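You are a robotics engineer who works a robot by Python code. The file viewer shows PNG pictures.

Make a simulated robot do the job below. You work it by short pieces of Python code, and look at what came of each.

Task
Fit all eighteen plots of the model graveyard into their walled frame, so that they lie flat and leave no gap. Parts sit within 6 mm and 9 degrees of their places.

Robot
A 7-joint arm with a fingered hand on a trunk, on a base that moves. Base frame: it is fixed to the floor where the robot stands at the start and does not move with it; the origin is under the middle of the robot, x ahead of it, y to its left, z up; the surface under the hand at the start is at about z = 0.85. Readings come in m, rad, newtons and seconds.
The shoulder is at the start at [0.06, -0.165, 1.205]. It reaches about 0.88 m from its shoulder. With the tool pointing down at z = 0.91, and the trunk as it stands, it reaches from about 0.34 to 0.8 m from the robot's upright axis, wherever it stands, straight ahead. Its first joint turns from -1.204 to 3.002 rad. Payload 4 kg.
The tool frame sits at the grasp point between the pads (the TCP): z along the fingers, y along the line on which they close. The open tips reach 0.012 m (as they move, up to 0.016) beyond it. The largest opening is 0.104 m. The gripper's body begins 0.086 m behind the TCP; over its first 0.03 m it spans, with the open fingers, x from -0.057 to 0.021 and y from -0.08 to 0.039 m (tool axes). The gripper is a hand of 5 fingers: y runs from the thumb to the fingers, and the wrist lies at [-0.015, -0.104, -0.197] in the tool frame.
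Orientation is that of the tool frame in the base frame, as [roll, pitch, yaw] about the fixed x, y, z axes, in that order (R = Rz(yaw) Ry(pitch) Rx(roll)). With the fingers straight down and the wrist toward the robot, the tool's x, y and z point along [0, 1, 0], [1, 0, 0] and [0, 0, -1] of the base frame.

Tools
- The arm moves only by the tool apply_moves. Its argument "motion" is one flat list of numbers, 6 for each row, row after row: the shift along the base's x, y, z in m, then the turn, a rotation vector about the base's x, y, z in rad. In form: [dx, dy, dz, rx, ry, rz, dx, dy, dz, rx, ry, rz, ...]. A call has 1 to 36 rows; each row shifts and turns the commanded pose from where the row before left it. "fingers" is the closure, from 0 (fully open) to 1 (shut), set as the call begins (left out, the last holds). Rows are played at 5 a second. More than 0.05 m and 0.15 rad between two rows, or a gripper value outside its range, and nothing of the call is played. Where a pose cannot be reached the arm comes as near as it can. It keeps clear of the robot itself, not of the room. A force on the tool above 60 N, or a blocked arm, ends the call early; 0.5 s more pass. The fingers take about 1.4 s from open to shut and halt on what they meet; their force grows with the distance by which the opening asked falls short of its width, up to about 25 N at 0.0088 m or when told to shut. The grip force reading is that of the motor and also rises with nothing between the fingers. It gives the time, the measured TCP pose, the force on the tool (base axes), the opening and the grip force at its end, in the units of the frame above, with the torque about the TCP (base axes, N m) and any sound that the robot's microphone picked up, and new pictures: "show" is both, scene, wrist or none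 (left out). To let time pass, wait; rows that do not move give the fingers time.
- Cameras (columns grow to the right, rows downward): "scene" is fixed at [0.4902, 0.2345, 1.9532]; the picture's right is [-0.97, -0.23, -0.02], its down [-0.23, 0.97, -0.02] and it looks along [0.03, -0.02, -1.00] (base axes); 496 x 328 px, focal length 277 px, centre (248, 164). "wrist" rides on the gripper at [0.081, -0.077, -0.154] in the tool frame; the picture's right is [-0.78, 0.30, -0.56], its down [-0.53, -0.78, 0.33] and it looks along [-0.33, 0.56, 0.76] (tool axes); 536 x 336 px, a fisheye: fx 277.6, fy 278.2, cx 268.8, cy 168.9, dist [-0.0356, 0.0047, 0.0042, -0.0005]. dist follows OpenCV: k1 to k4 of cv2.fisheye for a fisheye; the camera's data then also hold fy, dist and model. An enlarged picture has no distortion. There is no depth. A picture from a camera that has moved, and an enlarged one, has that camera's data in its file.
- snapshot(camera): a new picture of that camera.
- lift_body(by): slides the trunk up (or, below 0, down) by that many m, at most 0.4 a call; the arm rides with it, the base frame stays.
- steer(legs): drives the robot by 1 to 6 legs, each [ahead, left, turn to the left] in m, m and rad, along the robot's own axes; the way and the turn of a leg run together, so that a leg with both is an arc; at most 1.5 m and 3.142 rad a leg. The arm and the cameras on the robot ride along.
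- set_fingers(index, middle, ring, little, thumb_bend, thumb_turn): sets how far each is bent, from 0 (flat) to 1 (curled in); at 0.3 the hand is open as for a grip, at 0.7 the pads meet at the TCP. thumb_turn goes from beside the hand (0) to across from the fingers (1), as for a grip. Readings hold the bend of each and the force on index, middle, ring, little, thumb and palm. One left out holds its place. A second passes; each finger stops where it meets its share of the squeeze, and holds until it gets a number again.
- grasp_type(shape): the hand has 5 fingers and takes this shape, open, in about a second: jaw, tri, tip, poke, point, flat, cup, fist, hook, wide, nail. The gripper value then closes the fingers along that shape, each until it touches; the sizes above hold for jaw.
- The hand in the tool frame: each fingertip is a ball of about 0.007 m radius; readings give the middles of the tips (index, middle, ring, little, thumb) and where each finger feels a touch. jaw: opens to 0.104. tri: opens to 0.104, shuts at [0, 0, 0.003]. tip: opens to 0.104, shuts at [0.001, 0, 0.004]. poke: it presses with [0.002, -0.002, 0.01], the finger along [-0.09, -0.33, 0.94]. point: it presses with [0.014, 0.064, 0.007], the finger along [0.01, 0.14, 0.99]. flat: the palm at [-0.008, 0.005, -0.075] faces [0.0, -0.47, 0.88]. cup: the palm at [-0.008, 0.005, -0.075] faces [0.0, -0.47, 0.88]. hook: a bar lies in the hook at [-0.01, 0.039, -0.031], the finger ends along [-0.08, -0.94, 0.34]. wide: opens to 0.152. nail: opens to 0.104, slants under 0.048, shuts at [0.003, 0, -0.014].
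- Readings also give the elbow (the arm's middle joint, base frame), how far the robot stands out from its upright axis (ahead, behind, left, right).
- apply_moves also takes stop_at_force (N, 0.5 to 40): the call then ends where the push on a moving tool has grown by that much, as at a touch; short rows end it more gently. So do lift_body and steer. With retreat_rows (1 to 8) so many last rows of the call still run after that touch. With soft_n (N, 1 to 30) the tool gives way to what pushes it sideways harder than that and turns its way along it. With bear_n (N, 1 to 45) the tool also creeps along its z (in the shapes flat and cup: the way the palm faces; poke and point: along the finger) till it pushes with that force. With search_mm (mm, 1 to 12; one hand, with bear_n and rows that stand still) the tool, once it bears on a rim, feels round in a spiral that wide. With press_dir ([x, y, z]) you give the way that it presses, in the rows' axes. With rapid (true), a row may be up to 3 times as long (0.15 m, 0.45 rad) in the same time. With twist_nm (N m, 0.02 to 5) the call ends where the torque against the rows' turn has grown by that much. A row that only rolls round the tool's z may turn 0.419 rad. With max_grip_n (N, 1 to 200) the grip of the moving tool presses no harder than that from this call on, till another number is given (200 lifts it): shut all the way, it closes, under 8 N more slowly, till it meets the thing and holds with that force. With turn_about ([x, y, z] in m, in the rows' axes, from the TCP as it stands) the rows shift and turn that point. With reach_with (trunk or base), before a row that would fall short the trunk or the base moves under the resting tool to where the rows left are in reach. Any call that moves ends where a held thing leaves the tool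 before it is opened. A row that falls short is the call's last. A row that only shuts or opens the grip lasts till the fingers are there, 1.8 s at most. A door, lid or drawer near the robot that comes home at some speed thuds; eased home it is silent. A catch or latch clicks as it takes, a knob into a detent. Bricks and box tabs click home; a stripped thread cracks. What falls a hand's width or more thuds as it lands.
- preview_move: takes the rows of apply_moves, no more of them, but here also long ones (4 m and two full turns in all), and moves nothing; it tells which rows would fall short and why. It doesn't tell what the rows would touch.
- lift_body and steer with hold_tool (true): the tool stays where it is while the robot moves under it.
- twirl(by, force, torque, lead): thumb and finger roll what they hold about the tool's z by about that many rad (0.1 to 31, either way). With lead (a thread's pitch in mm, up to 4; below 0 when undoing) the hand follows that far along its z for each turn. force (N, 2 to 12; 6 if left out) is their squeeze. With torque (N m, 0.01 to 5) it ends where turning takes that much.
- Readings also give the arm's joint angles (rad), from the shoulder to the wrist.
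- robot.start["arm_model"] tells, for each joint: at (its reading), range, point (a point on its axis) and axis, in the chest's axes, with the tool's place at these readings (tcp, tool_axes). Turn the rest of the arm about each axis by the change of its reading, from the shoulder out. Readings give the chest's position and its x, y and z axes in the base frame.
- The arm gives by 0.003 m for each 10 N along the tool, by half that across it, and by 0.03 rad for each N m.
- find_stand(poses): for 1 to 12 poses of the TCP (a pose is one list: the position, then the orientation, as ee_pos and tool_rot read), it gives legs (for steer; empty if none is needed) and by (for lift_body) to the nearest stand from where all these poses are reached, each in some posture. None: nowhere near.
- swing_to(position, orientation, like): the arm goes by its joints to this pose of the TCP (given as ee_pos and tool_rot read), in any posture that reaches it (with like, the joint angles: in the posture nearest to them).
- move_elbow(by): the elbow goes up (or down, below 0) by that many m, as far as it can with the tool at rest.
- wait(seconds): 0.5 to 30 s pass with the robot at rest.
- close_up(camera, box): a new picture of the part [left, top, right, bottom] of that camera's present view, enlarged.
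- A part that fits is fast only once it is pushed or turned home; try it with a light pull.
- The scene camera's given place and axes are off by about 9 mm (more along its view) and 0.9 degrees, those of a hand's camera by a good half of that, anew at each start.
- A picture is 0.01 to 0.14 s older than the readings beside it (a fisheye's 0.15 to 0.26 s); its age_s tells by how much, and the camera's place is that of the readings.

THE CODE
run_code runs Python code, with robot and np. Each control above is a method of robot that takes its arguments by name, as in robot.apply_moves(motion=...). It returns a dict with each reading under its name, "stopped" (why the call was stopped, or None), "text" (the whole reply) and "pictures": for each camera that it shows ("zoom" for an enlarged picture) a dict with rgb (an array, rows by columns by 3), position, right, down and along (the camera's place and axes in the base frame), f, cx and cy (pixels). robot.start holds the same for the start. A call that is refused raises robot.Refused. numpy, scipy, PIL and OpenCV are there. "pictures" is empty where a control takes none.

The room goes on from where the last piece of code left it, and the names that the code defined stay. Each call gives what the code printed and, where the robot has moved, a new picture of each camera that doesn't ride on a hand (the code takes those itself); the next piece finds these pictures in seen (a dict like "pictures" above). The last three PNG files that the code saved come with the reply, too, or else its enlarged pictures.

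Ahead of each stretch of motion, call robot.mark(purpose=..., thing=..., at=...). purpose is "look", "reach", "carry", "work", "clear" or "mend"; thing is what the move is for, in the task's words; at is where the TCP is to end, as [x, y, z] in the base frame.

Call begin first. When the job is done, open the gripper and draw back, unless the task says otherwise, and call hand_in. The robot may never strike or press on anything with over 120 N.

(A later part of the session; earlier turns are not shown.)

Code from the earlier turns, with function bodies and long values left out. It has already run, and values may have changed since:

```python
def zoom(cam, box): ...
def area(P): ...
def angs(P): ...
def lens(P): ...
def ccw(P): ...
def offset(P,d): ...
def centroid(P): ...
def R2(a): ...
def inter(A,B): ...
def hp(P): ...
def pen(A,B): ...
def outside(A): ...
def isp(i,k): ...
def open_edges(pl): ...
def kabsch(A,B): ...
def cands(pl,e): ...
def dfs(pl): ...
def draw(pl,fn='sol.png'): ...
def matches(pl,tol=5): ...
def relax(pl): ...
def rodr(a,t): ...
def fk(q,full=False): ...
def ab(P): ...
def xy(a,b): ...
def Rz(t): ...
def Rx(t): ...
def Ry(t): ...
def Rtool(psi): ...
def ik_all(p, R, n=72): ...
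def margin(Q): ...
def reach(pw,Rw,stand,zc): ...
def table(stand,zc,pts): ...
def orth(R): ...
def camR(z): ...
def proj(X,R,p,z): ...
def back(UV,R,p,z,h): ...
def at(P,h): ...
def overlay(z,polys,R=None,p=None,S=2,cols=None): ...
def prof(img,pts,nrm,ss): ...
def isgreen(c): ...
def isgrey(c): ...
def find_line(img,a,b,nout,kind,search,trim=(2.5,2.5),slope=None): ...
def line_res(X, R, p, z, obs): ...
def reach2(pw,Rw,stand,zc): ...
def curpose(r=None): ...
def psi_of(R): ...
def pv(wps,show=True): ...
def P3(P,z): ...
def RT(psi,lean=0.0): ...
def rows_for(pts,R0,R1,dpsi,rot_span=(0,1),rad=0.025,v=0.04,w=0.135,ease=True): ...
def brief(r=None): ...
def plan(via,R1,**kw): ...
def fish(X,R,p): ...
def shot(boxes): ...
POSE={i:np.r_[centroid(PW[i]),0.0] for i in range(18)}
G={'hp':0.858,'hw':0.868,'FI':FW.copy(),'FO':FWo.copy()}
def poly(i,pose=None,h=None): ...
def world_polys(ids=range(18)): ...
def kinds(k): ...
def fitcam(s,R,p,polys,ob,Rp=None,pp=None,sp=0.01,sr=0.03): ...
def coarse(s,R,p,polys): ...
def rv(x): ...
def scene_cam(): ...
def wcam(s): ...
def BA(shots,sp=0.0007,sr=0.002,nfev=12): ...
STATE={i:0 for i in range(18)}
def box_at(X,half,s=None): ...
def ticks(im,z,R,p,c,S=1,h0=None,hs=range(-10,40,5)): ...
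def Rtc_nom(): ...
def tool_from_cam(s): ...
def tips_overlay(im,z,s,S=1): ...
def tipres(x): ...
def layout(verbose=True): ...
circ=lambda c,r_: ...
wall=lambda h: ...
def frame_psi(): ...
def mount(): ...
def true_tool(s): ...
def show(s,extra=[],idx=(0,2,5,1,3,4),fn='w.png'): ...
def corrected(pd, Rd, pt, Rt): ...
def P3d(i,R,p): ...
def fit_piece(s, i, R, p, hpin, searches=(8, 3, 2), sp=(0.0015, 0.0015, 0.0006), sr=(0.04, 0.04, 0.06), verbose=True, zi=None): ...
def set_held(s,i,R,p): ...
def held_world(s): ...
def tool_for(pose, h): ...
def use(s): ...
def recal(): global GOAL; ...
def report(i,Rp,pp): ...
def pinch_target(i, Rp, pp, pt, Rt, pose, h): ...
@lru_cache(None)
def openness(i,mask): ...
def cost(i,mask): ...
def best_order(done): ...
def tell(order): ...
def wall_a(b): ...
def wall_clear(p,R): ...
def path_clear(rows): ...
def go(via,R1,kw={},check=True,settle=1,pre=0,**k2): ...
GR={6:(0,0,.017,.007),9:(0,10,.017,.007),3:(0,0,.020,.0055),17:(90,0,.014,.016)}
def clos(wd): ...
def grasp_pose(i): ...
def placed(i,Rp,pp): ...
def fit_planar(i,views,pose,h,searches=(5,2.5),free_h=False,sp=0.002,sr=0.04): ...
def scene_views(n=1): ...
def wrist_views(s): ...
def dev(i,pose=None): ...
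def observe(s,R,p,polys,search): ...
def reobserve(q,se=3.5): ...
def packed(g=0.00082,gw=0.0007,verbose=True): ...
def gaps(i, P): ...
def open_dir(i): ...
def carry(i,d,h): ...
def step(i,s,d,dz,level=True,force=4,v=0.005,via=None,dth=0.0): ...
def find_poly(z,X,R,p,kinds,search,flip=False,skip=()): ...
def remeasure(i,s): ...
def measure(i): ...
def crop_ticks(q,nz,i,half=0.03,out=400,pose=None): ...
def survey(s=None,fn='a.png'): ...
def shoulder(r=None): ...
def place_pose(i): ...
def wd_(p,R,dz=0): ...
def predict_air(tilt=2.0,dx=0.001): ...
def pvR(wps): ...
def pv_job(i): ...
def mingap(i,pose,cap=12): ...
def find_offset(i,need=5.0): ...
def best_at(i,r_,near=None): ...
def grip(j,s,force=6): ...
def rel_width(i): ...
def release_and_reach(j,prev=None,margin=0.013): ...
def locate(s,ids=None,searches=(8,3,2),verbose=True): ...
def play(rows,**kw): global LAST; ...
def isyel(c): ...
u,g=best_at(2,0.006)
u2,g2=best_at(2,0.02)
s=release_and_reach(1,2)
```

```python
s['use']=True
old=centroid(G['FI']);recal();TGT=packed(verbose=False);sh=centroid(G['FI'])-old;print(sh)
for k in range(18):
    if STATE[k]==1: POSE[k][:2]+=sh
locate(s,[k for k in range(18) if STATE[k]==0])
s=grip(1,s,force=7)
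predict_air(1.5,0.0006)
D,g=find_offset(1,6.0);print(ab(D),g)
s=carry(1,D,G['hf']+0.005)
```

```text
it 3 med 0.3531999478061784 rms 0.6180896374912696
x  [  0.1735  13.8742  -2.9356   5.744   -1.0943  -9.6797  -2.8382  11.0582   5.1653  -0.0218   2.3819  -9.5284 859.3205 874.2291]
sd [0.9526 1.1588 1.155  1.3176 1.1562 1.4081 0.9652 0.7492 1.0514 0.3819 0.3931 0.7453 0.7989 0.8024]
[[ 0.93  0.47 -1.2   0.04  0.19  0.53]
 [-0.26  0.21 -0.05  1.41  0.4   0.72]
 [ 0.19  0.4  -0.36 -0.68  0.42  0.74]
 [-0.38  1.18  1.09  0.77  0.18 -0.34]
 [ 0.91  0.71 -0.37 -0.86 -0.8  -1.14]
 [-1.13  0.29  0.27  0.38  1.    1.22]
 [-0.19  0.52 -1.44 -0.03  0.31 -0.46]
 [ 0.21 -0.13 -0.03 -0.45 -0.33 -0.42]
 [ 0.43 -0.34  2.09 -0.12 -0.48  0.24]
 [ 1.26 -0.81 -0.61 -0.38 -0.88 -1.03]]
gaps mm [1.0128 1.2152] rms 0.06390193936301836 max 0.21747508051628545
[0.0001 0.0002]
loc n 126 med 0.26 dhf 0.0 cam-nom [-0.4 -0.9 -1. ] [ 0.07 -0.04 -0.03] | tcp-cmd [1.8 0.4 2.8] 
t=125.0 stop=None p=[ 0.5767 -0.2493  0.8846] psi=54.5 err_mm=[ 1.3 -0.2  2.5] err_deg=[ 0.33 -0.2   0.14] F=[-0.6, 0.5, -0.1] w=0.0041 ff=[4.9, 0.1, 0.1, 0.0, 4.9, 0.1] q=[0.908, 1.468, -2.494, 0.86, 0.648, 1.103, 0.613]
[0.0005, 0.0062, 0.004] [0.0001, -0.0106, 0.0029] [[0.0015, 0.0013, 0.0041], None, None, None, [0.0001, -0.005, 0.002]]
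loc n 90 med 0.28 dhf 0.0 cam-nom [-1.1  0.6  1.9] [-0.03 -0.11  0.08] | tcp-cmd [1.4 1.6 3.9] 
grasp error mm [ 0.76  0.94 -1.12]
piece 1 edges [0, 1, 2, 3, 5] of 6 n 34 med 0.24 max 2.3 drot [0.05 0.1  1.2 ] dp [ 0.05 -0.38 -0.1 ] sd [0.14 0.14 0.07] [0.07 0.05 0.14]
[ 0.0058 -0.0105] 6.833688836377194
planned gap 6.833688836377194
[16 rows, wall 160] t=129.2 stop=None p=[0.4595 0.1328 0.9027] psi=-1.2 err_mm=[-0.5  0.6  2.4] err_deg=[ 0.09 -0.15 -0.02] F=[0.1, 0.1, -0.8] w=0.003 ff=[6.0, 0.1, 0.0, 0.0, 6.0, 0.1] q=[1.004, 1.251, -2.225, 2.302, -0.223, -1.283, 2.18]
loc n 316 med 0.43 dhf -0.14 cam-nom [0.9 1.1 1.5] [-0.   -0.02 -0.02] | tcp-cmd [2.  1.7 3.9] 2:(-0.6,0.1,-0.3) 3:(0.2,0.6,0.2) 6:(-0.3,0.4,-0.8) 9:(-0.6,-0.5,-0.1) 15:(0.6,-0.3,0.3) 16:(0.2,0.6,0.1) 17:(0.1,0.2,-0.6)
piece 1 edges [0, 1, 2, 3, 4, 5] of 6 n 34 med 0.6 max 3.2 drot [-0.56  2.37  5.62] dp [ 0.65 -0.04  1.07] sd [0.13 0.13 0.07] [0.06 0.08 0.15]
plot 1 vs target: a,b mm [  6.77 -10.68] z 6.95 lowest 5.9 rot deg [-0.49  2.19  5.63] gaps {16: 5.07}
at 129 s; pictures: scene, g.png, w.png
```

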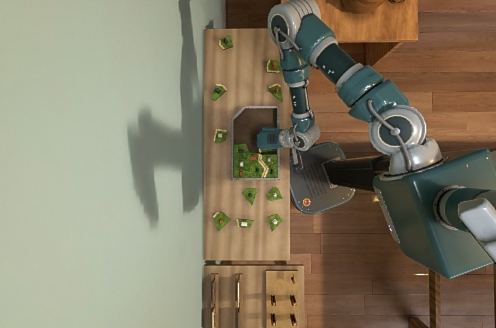

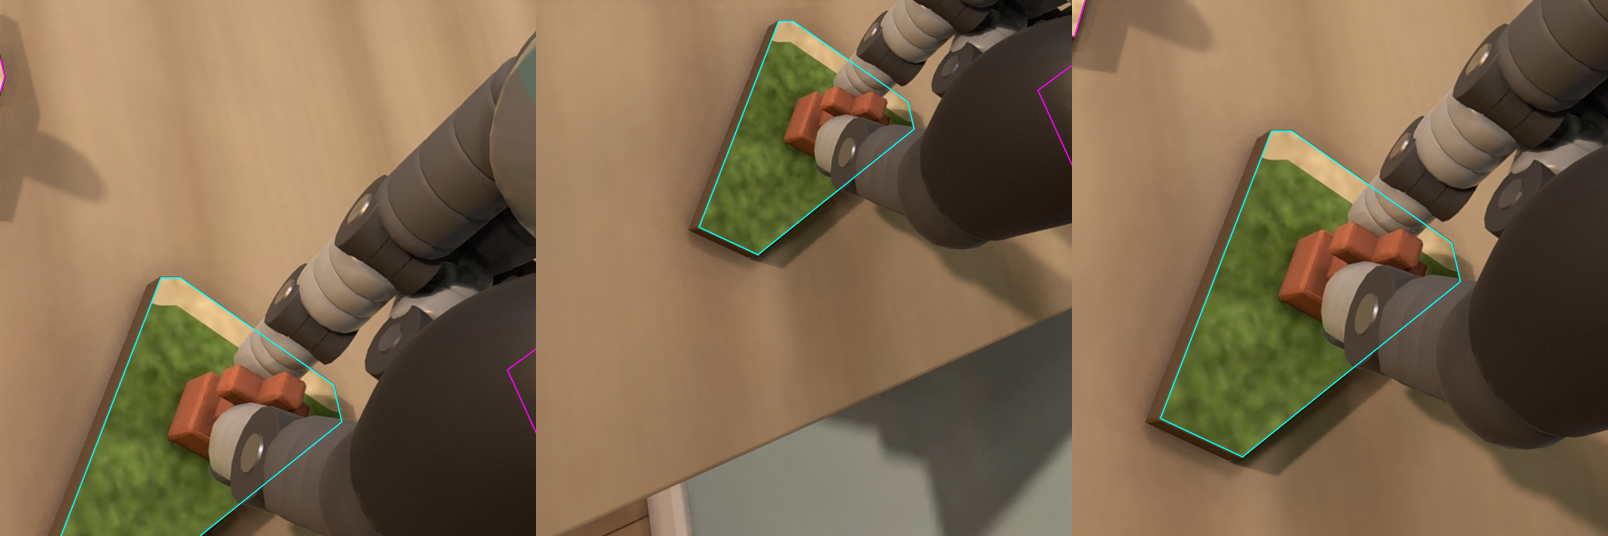

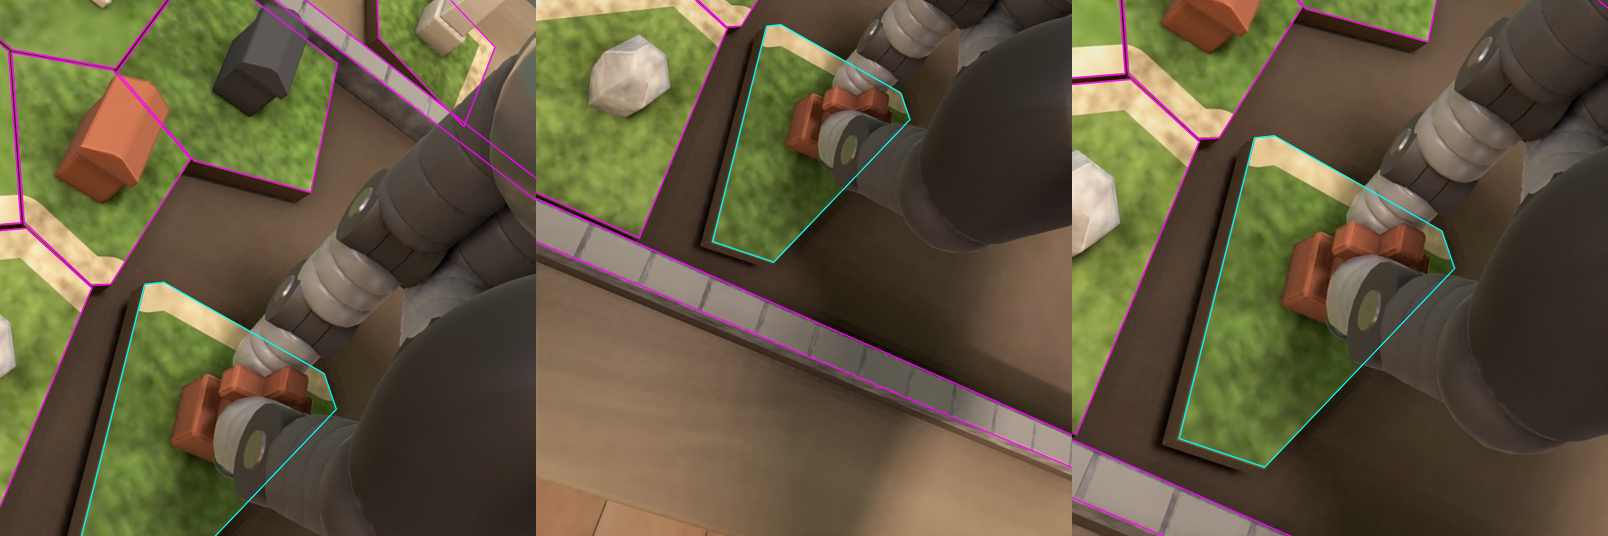

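```python
u,g=best_at(1,0.0045);print(ab(u),g)
s=step(1,s,u,0.0025,v=0.005)
```

```text
[ 0.0015 -0.0042] 2.472035183007537
[6 rows, wall 198] t=130.6 stop=None p=[0.4515 0.1373 0.8968] psi=-6.7 err_mm=[-1.   0.4  0.9] err_deg=[-0.22 -0.25  0.06] F=[0.7, -0.2, -0.7] w=0.0015 ff=[6.2, 0.0, 0.0, 0.1, 5.9, 0.0] q=[0.883, 1.182, -2.136, 2.304, -0.23, -1.442, 2.253]
mean F [-0.13, -0.06, 0.0]
loc n 306 med 0.47 dhf -0.12 cam-nom [ 0.2  0.4 -0.2] [ 0.02 -0.06  0.04] | tcp-cmd [1.2 1.2 2.5] 2:(-0.6,0.1,-0.4) 3:(0.2,0.7,0.2) 6:(-0.3,0.4,-0.8) 9:(-0.6,-0.5,-0.1) 15:(0.5,-0.3,0.3) 16:(0.2,0.6,0.1) 17:(0.0,0.2,-0.6)
piece 1 edges [1, 2, 3, 5] of 6 n 32 med 0.43 max 2.1 drot [ 0.7  -1.16 -4.48] dp [-0.61  0.68 -0.03] sd [0.38 0.51 0.19] [0.28 0.18 0.21]
plot 1 vs target: a,b mm [ 0.74 -3.77] z 1.14 lowest 0.29 rot deg [ 0.44 -1.27 -4.43] gaps {'w1': 2.07, 15: 1.54, 16: 2.94}
at 131 s; pictures: scene, w.png
```

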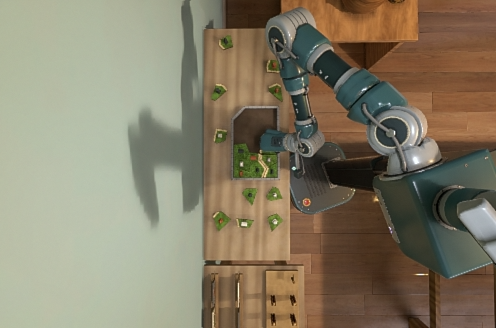

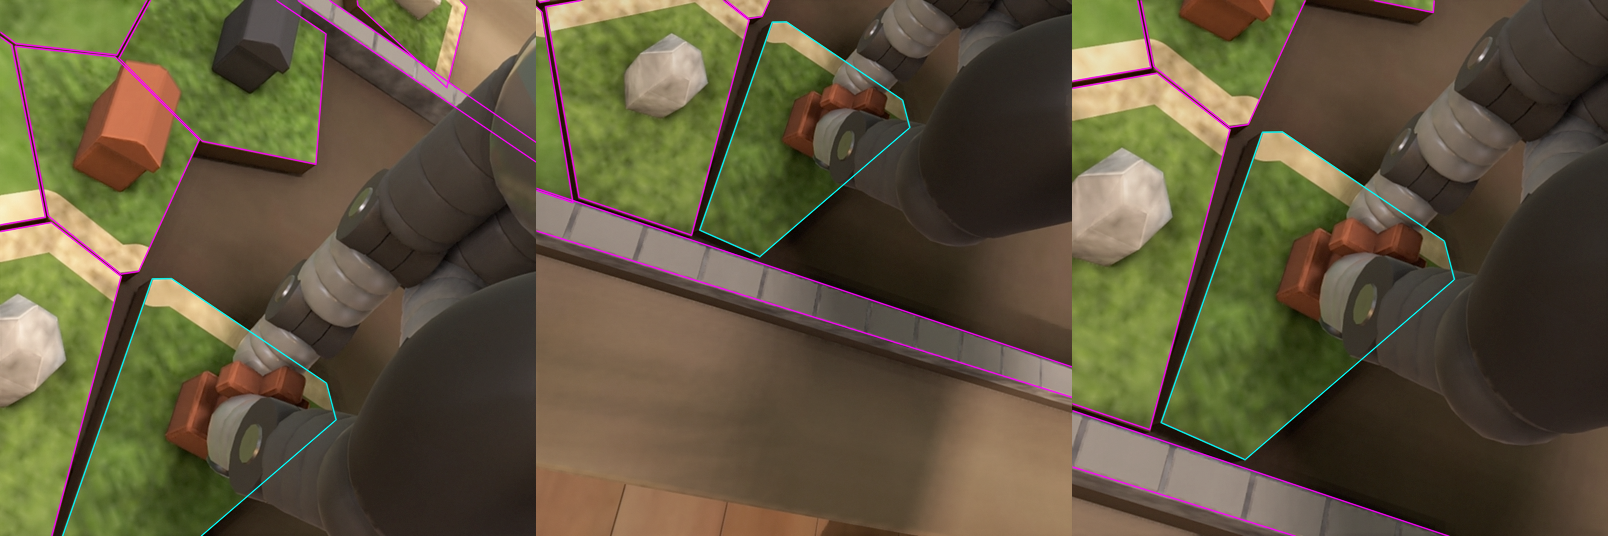

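```python
s=step(1,s,xy(0.0,0.0004),-0.0002,level=False,v=0.003,via=np.r_[xy(0.0004,-0.002),0.001])
```

```text
[5 rows, wall 204] t=131.8 stop=None p=[0.451  0.1425 0.8968] psi=-2.3 err_mm=[-0.4  1.4  2.2] err_deg=[0.42 0.15 0.1 ] F=[0.5, 0.1, 0.2] w=0.0016 ff=[6.4, 0.0, 0.1, 0.1, 6.4, 0.0] q=[0.89, 1.201, -2.149, 2.299, -0.272, -1.372, 2.211]
mean F [0.1, -0.1, 0.62]
loc n 304 med 0.43 dhf -0.13 cam-nom [0.4 1.2 0.7] [-0.06 -0.04 -0.04] | tcp-cmd [0.8 1.4 2.8] 2:(-0.6,0.2,-0.3) 3:(0.2,0.6,0.2) 6:(-0.3,0.4,-0.7) 9:(-0.6,-0.5,-0.1) 15:(0.5,-0.2,0.5) 16:(0.2,0.6,0.0) 17:(0.0,0.2,-0.6)
piece 1 edges [1, 2, 3, 5] of 6 n 32 med 0.36 max 1.6 drot [-0.74  0.09  0.64] dp [ 0.1  -0.64  0.  ] sd [0.4  0.5  0.19] [0.26 0.2  0.2 ]
plot 1 vs target: a,b mm [-0.04  0.11] z 0.04 lowest -0.49 rot deg [ 0.21 -0.79  0.73] gaps {'w1': 0.76, 15: 0.34, 16: 1.36}
at 132 s; pictures: scene, w.png
```

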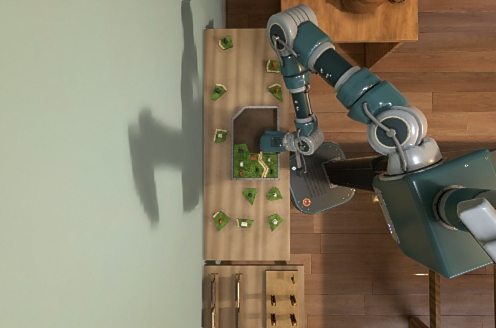

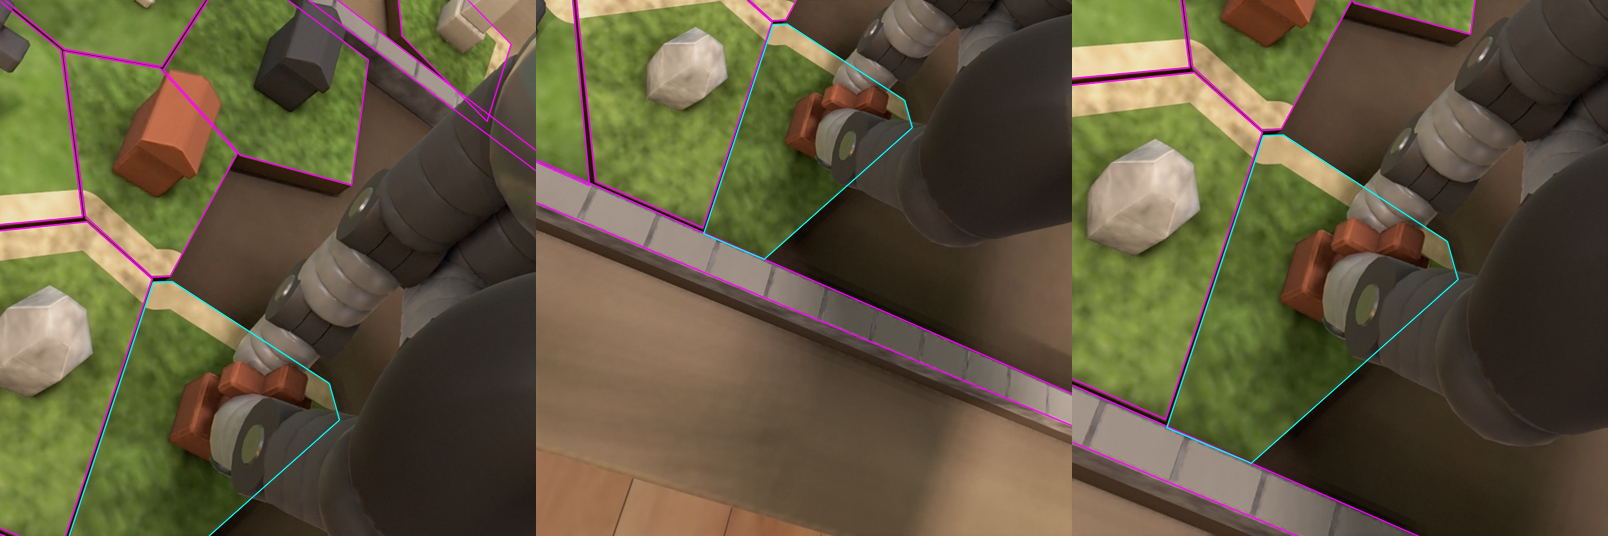

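```python
placed(1,s['Rp'],s['pp'])
GR[8]=(0,16,.02,.010);print(wall_clear(*grasp_pose(8)),pv_job(8))
s=release_and_reach(8,1);show(s,idx=(6,3,4));survey()
```

```text
0.02011123691325234 8 rows: every row is in reach
released at 0.0143
[17 rows, wall 21] t=137.5 stop=None p=[0.642  0.1322 0.8818] psi=85.7 err_mm=[-0.3  2.4  1.9] err_deg=[0.18 0.1  0.22] F=[-0.4, 0.5, 0.5] w=0.0204 ff=[0.0, 0.0, 0.1, 0.0, 0.0, 0.1] q=[1.018, 1.306, -1.845, 1.538, 2.594, -0.318, -1.988]
loc n 166 med 0.38 dhf -0.12 cam-nom [ 0.7 -0.6  0.4] [-0.04 -0.01  0.1 ] | tcp-cmd [1.4 3.  3.1] 2:(-0.6,0.2,-0.2) 3:(0.2,0.6,0.2) 6:(-0.5,0.6,-0.7) 9:(-0.6,-0.5,-0.1) 15:(0.5,-0.1,0.5) 16:(0.1,0.6,0.1) 17:(-0.0,0.4,-0.6)
grasp error in tool axes mm [-0.83  1.48  0.16]
survey vs target 1:(0.6,-0.2,0.7) 2:(-0.3,0.1,-0.2) 3:(0.3,1.0,0.3) 6:(-0.4,1.1,-1.0) 9:(-1.0,-0.7,-0.5) 15:(0.6,0.0,0.1) 16:(0.3,0.6,0.2) 17:(0.9,0.2,0.2)
at 137 s; pictures: scene, w.png, a.png
```

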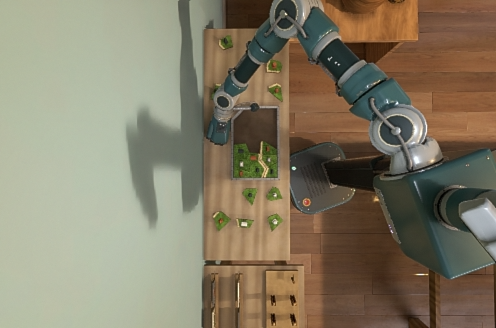

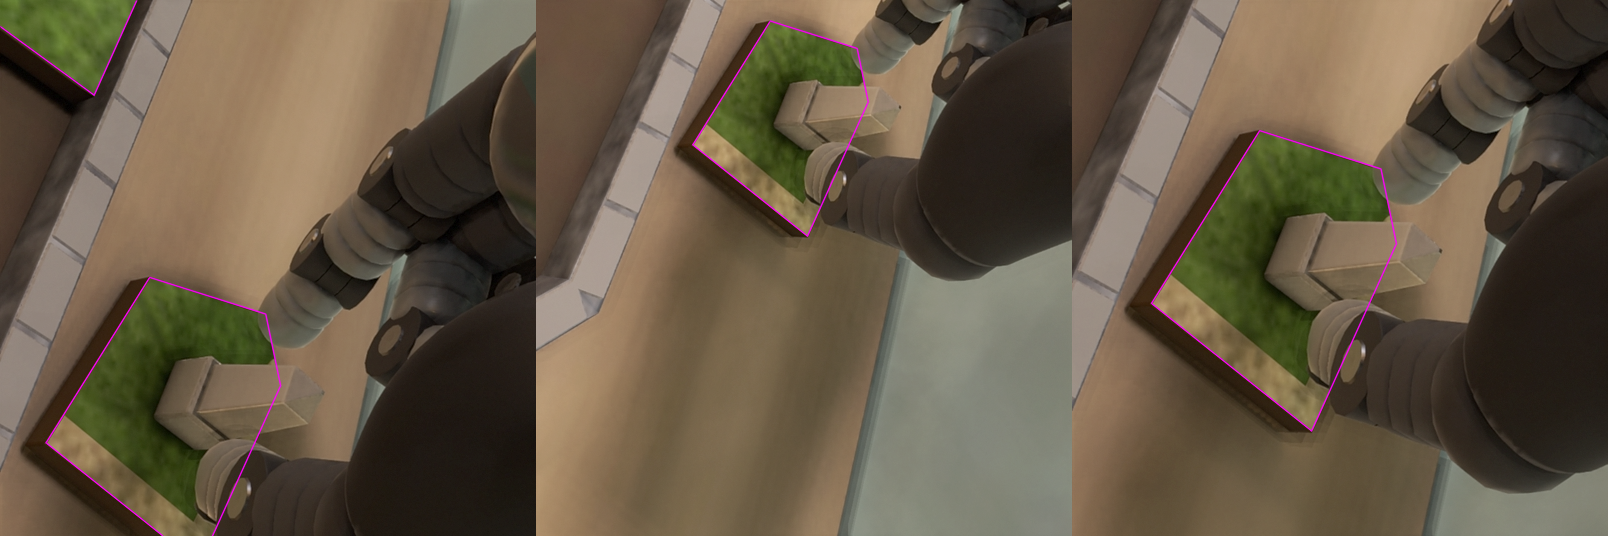

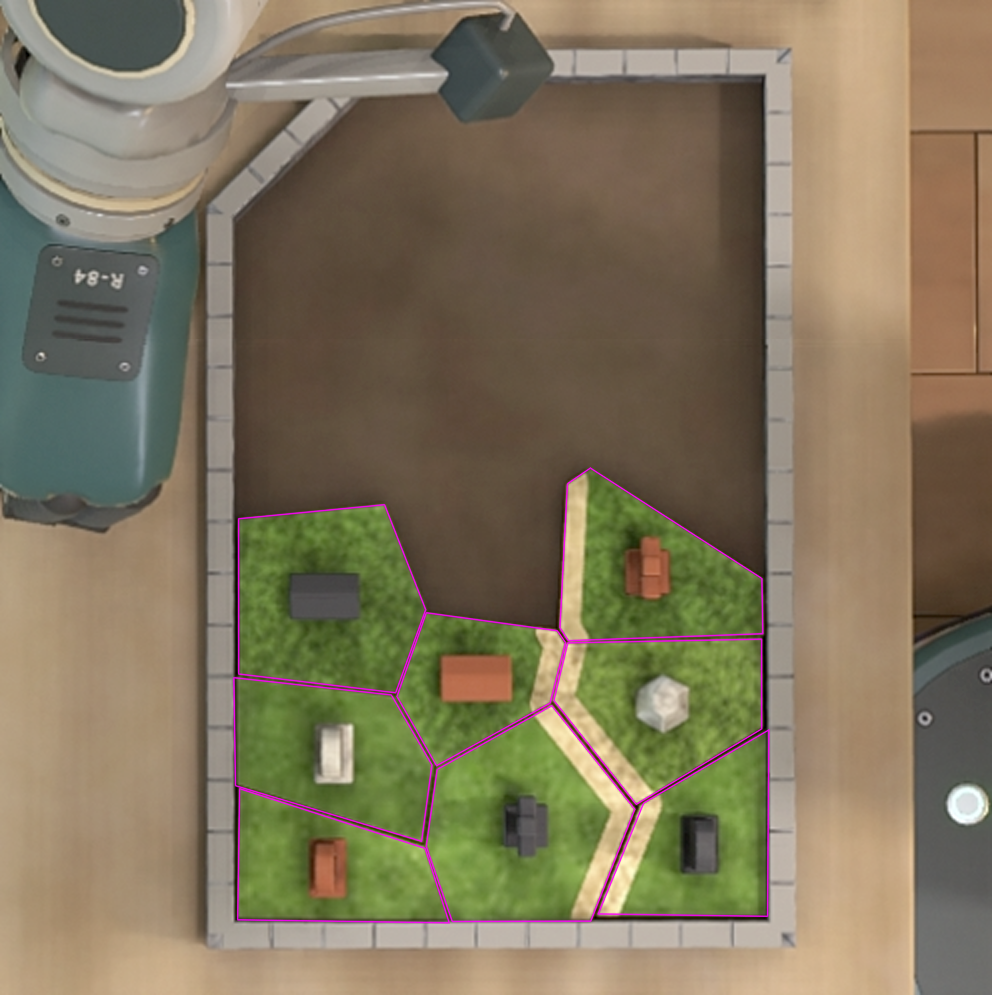

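```python
s['use']=True
s=grip(8,s,force=7)
predict_air(1.5,0.0006)
D,g=find_offset(8,5.5);print(ab(D),g)
s=carry(8,D,G['hf']+0.005)
```

```text
t=139.3 stop=None p=[0.6421 0.1321 0.882 ] psi=85.7 err_mm=[-0.2  2.3  2.1] err_deg=[0.18 0.1  0.22] F=[0.0, 0.3, 0.0] w=0.0046 ff=[7.0, 0.1, 0.0, 0.0, 7.1, 0.1] q=[1.018, 1.306, -1.845, 1.539, 2.592, -0.316, -1.988]
[0.0016, 0.0081, 0.004] [0.0001, -0.0118, 0.0035] [[0.0022, 0.0035, 0.005], None, None, None, [0.001, -0.0059, 0.0035]]
loc n 54 med 0.34 dhf 0.0 cam-nom [-0.  -0.5 -0.1] [ 0.01  0.01 -0.03] | tcp-cmd [0.9 2.8 2.8] 
grasp error mm [-0.25  1.38  0.23]
piece 8 edges [0, 1, 2, 4] of 5 n 24 med 0.44 max 1.2 drot [-0.33 -0.24  3.73] dp [-1.39  0.35  0.06] sd [0.25 0.19 0.1 ] [0.11 0.07 0.17]
[ 0.0053 -0.0275] 5.845291149517595
planned gap 5.845291149517595
[17 rows, wall 20] t=143.2 stop=None p=[0.5156 0.1176 0.898 ] psi=-3.3 err_mm=[-1.   1.7  1. ] err_deg=[-0.19  0.05  0.07] F=[0.9, 0.8, -0.8] w=0.0021 ff=[6.5, 0.1, 0.0, 0.0, 6.4, 0.0] q=[0.869, 1.183, -1.915, 2.183, 0.028, -1.45, 1.871]
loc n 238 med 0.38 dhf -0.21 cam-nom [-0.   1.2 -0.2] [ 0.04 -0.15  0.01] | tcp-cmd [0.5 2.1 1.9] 1:(0.4,-0.1,0.7) 2:(-0.5,0.1,-0.2) 3:(0.2,0.6,0.2) 6:(-0.5,0.3,-0.8) 9:(-0.6,-0.5,-0.1) 15:(0.6,-0.2,0.3) 16:(0.3,0.6,-0.0) 17:(0.1,0.1,-0.5)
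piece 8 edges [0, 1, 2, 4] of 5 n 30 med 0.69 max 1.8 drot [-0.15  1.28 -2.09] dp [ 0.92 -0.93 -0.86] sd [0.12 0.15 0.07] [0.1  0.09 0.17]
plot 8 vs target: a,b mm [  5.43 -27.89] z 3.05 lowest 2.42 rot deg [-0.33  1.15 -2.07] gaps {2: 5.28}
at 143 s; pictures: scene, g.png, w.png
```

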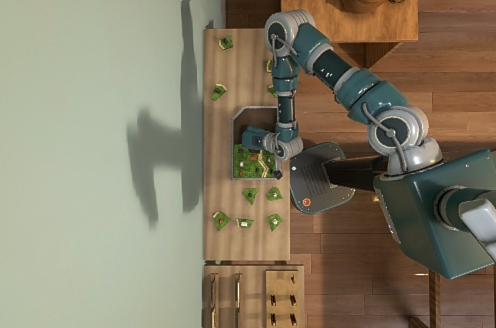

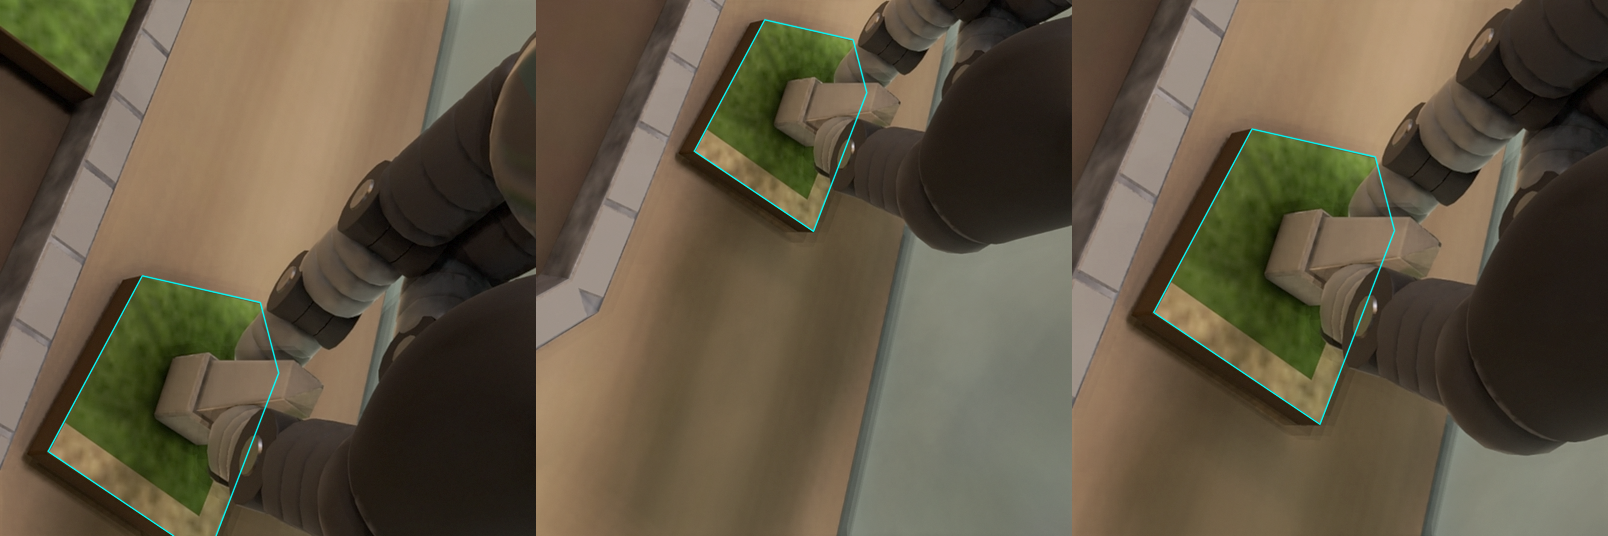

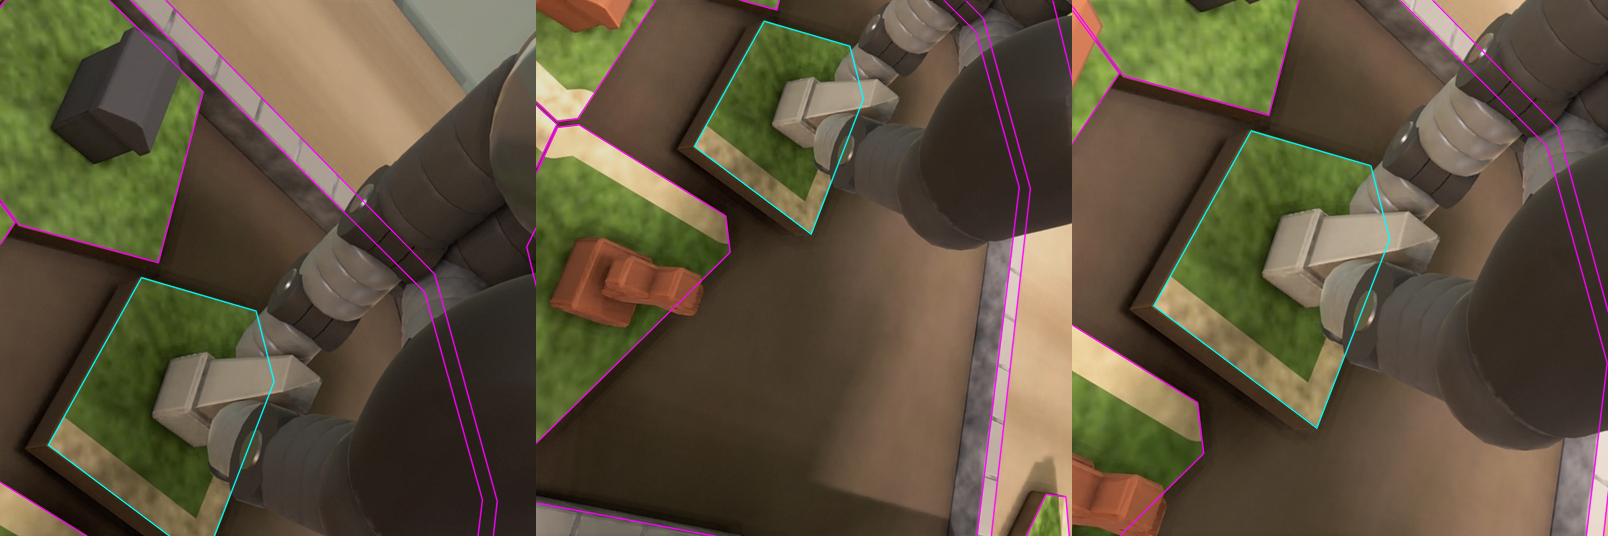

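```python
u,g=best_at(8,0.006);print(ab(u),g)
s=step(8,s,u,0.002,v=0.006)
```

```text
[ 0.0008 -0.0059] 1.6803812072542779
[8 rows, wall 146] t=145.6 stop=None p=[0.5063 0.1358 0.8976] psi=-1.5 err_mm=[-0.3 -0.3  1.7] err_deg=[-0.17  0.19 -0.22] F=[0.3, -0.3, -0.6] w=0.0021 ff=[6.4, 0.0, 0.0, 0.1, 6.5, 0.0] q=[0.852, 1.129, -1.909, 2.192, -0.002, -1.503, 1.873]
mean F [-0.07, -0.03, -0.27]
loc n 290 med 0.48 dhf -0.17 cam-nom [-0.1 -0.2  0.3] [ 0.07 -0.06 -0.1 ] | tcp-cmd [0.8 1.7 3.5] 1:(0.1,0.1,0.6) 2:(-0.7,0.2,-0.2) 3:(0.0,0.7,0.2) 6:(-0.6,0.4,-0.9) 9:(-0.7,-0.3,-0.0) 15:(0.3,-0.1,0.3) 16:(-0.0,0.6,0.0) 17:(-0.1,0.1,-0.7)
piece 8 edges [0, 1, 2, 4] of 5 n 30 med 0.57 max 1.3 drot [-0.12 -0.    0.02] dp [ 0.08 -0.04 -0.12] sd [0.11 0.14 0.07] [0.09 0.09 0.16]
plot 8 vs target: a,b mm [ 1.01 -6.41] z 3.43 lowest 3.39 rot deg [-0.04  0.08 -0.26] gaps {1: 2.2, 2: 1.84}
at 146 s; pictures: scene, w.png
```

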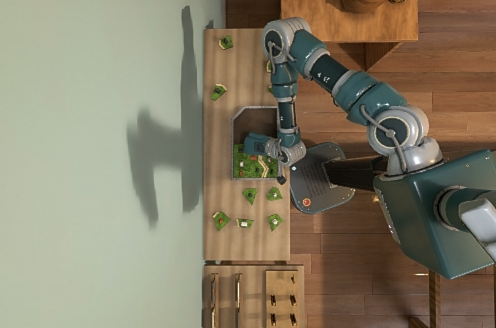

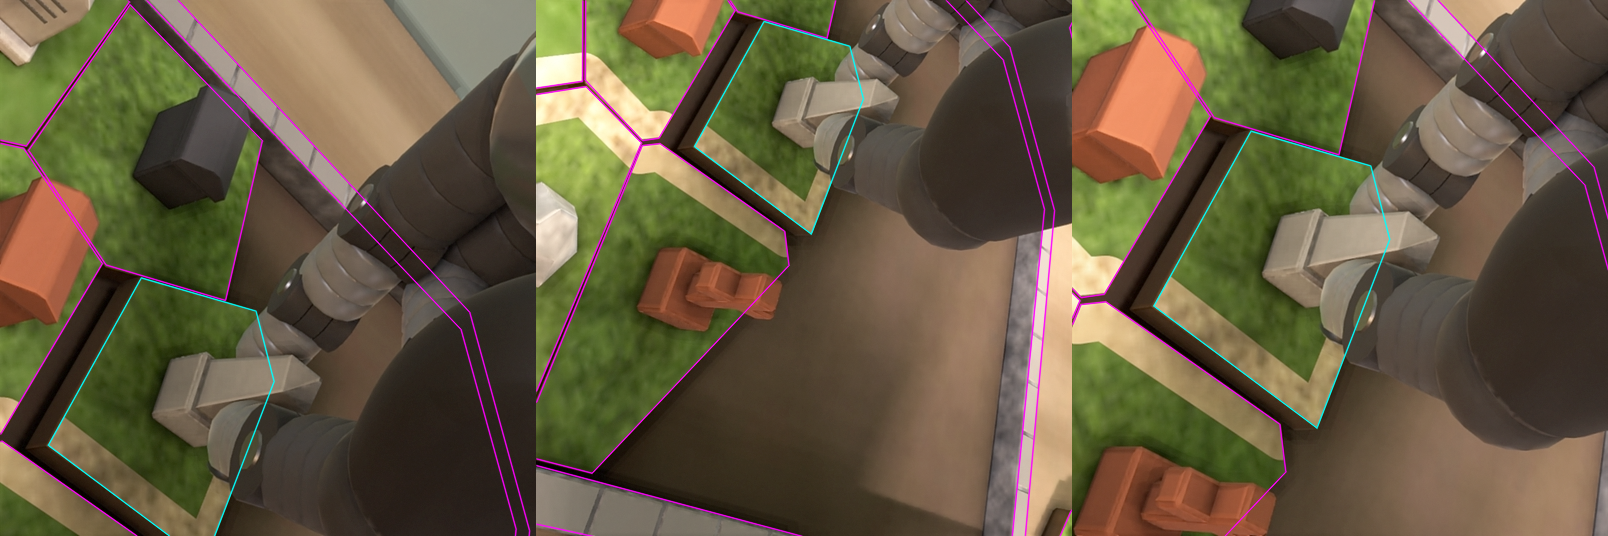

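```python
s=step(8,s,xy(-0.0001,0.0008),-0.0004,level=False,v=0.004,via=np.r_[xy(0.0001,-0.001),0.0015])
```

```text
[6 rows, wall 152] t=146.9 stop=None p=[0.5025 0.1421 0.8935] psi=-1.0 err_mm=[-1.4 -0.7  1.4] err_deg=[-0.09  0.09  0.02] F=[-0.8, -0.4, 1.5] w=0.0021 ff=[6.7, 0.0, 0.0, 0.0, 6.6, 0.1] q=[0.845, 1.105, -1.906, 2.183, -0.003, -1.513, 1.873]
mean F [-0.01, -0.13, 0.06]
loc n 288 med 0.44 dhf -0.21 cam-nom [ 0.8 -0.2  0.4] [ 0.08 -0.02 -0.01] | tcp-cmd [0.7 1.5 3.2] 1:(-0.2,0.2,0.5) 2:(-0.7,0.2,-0.2) 3:(-0.0,0.7,0.2) 6:(-0.7,0.4,-0.9) 9:(-0.7,-0.3,-0.0) 15:(0.2,-0.1,0.3) 16:(-0.1,0.7,0.0) 17:(-0.2,0.1,-0.7)
piece 8 edges [0, 1, 2, 4] of 5 n 30 med 0.6 max 1.5 drot [ 0.13 -0.04 -0.27] dp [-0.01  0.05  0.04] sd [0.11 0.15 0.07] [0.1  0.09 0.16]
plot 8 vs target: a,b mm [-0.22  0.62] z -0.61 lowest -0.68 rot deg [ 0.08  0.1  -0.07] gaps {1: 0.88, 2: 0.29, 15: 4.76, 16: 0.84}
at 147 s; pictures: scene, w.png
```

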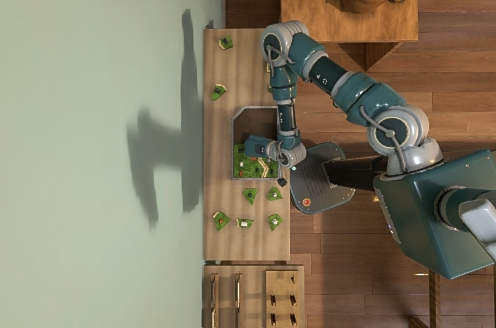

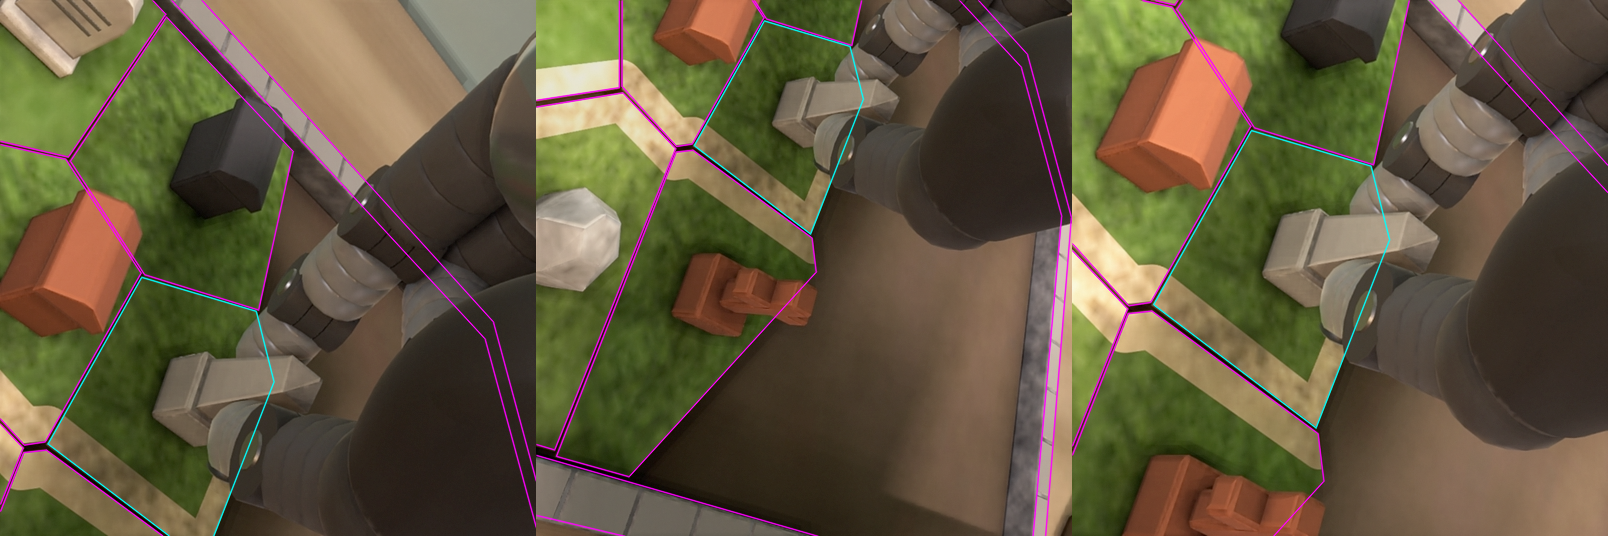

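```python
placed(8,s['Rp'],s['pp'])
for lean in (5,7,10):
    GR[12]=(-90,lean,.019,.010);print(lean,wall_clear(*grasp_pose(12)),wall_clear(*place_pose(12)),pv_job(12))
```

```text
5 0.015987042288655995 0.027378695896804195 8 rows: every row is in reach
7 0.01703909210816723 0.022202307939523824 8 rows: every row is in reach
10 0.01868527175930157 0.014666507417320562 8 rows: every row is in reach
at 147 s; pictures: scene
```

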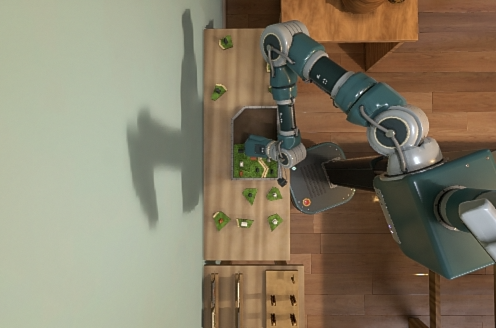

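```python
GR[12]=(-90,7,.019,.010)
s=release_and_reach(12,8);show(s,idx=(6,3,4));survey()
```

```text
released at 0.0195
[14 rows, wall 18] t=151.6 stop=None p=[0.5634 0.4535 0.8789] psi=44.2 err_mm=[-2.2  1.8 -0. ] err_deg=[ 0.13 -0.07  0.23] F=[-0.2, 0.5, -0.1] w=0.0229 ff=[0.0, 0.0, 0.0, 0.1, 0.1, 0.1] q=[1.107, 0.567, -1.826, 1.571, 0.394, -0.798, 1.154]
loc n 54 med 1.02 dhf 0.0 cam-nom [ 1.5  0.9 -0.2] [-0.05 -0.21 -0.02] | tcp-cmd [-0.9  3.8  1.5] 1:(-0.2,0.2,0.5) 2:(-0.7,0.2,-0.2) 3:(-0.0,0.7,0.2) 6:(-0.7,0.4,-0.9) 9:(-0.7,-0.3,-0.0) 15:(0.2,-0.1,0.3) 16:(-0.1,0.7,0.0) 17:(-0.2,0.1,-0.7)
grasp error in tool axes mm [2.91 1.12 1.16]
survey vs target 1:(0.3,-0.2,0.4) 2:(-1.0,0.3,-0.5)? 3:(0.3,1.0,0.3) 6:(-1.7,2.9,-3.8)? 8:(0.3,0.6,-0.3)? 9:(-1.0,-0.7,-0.5) 15:(0.6,0.0,0.1) 16:(0.9,0.8,-0.4) 17:(-0.2,0.1,-0.7)?
at 152 s; pictures: scene, w.png, a.png
```

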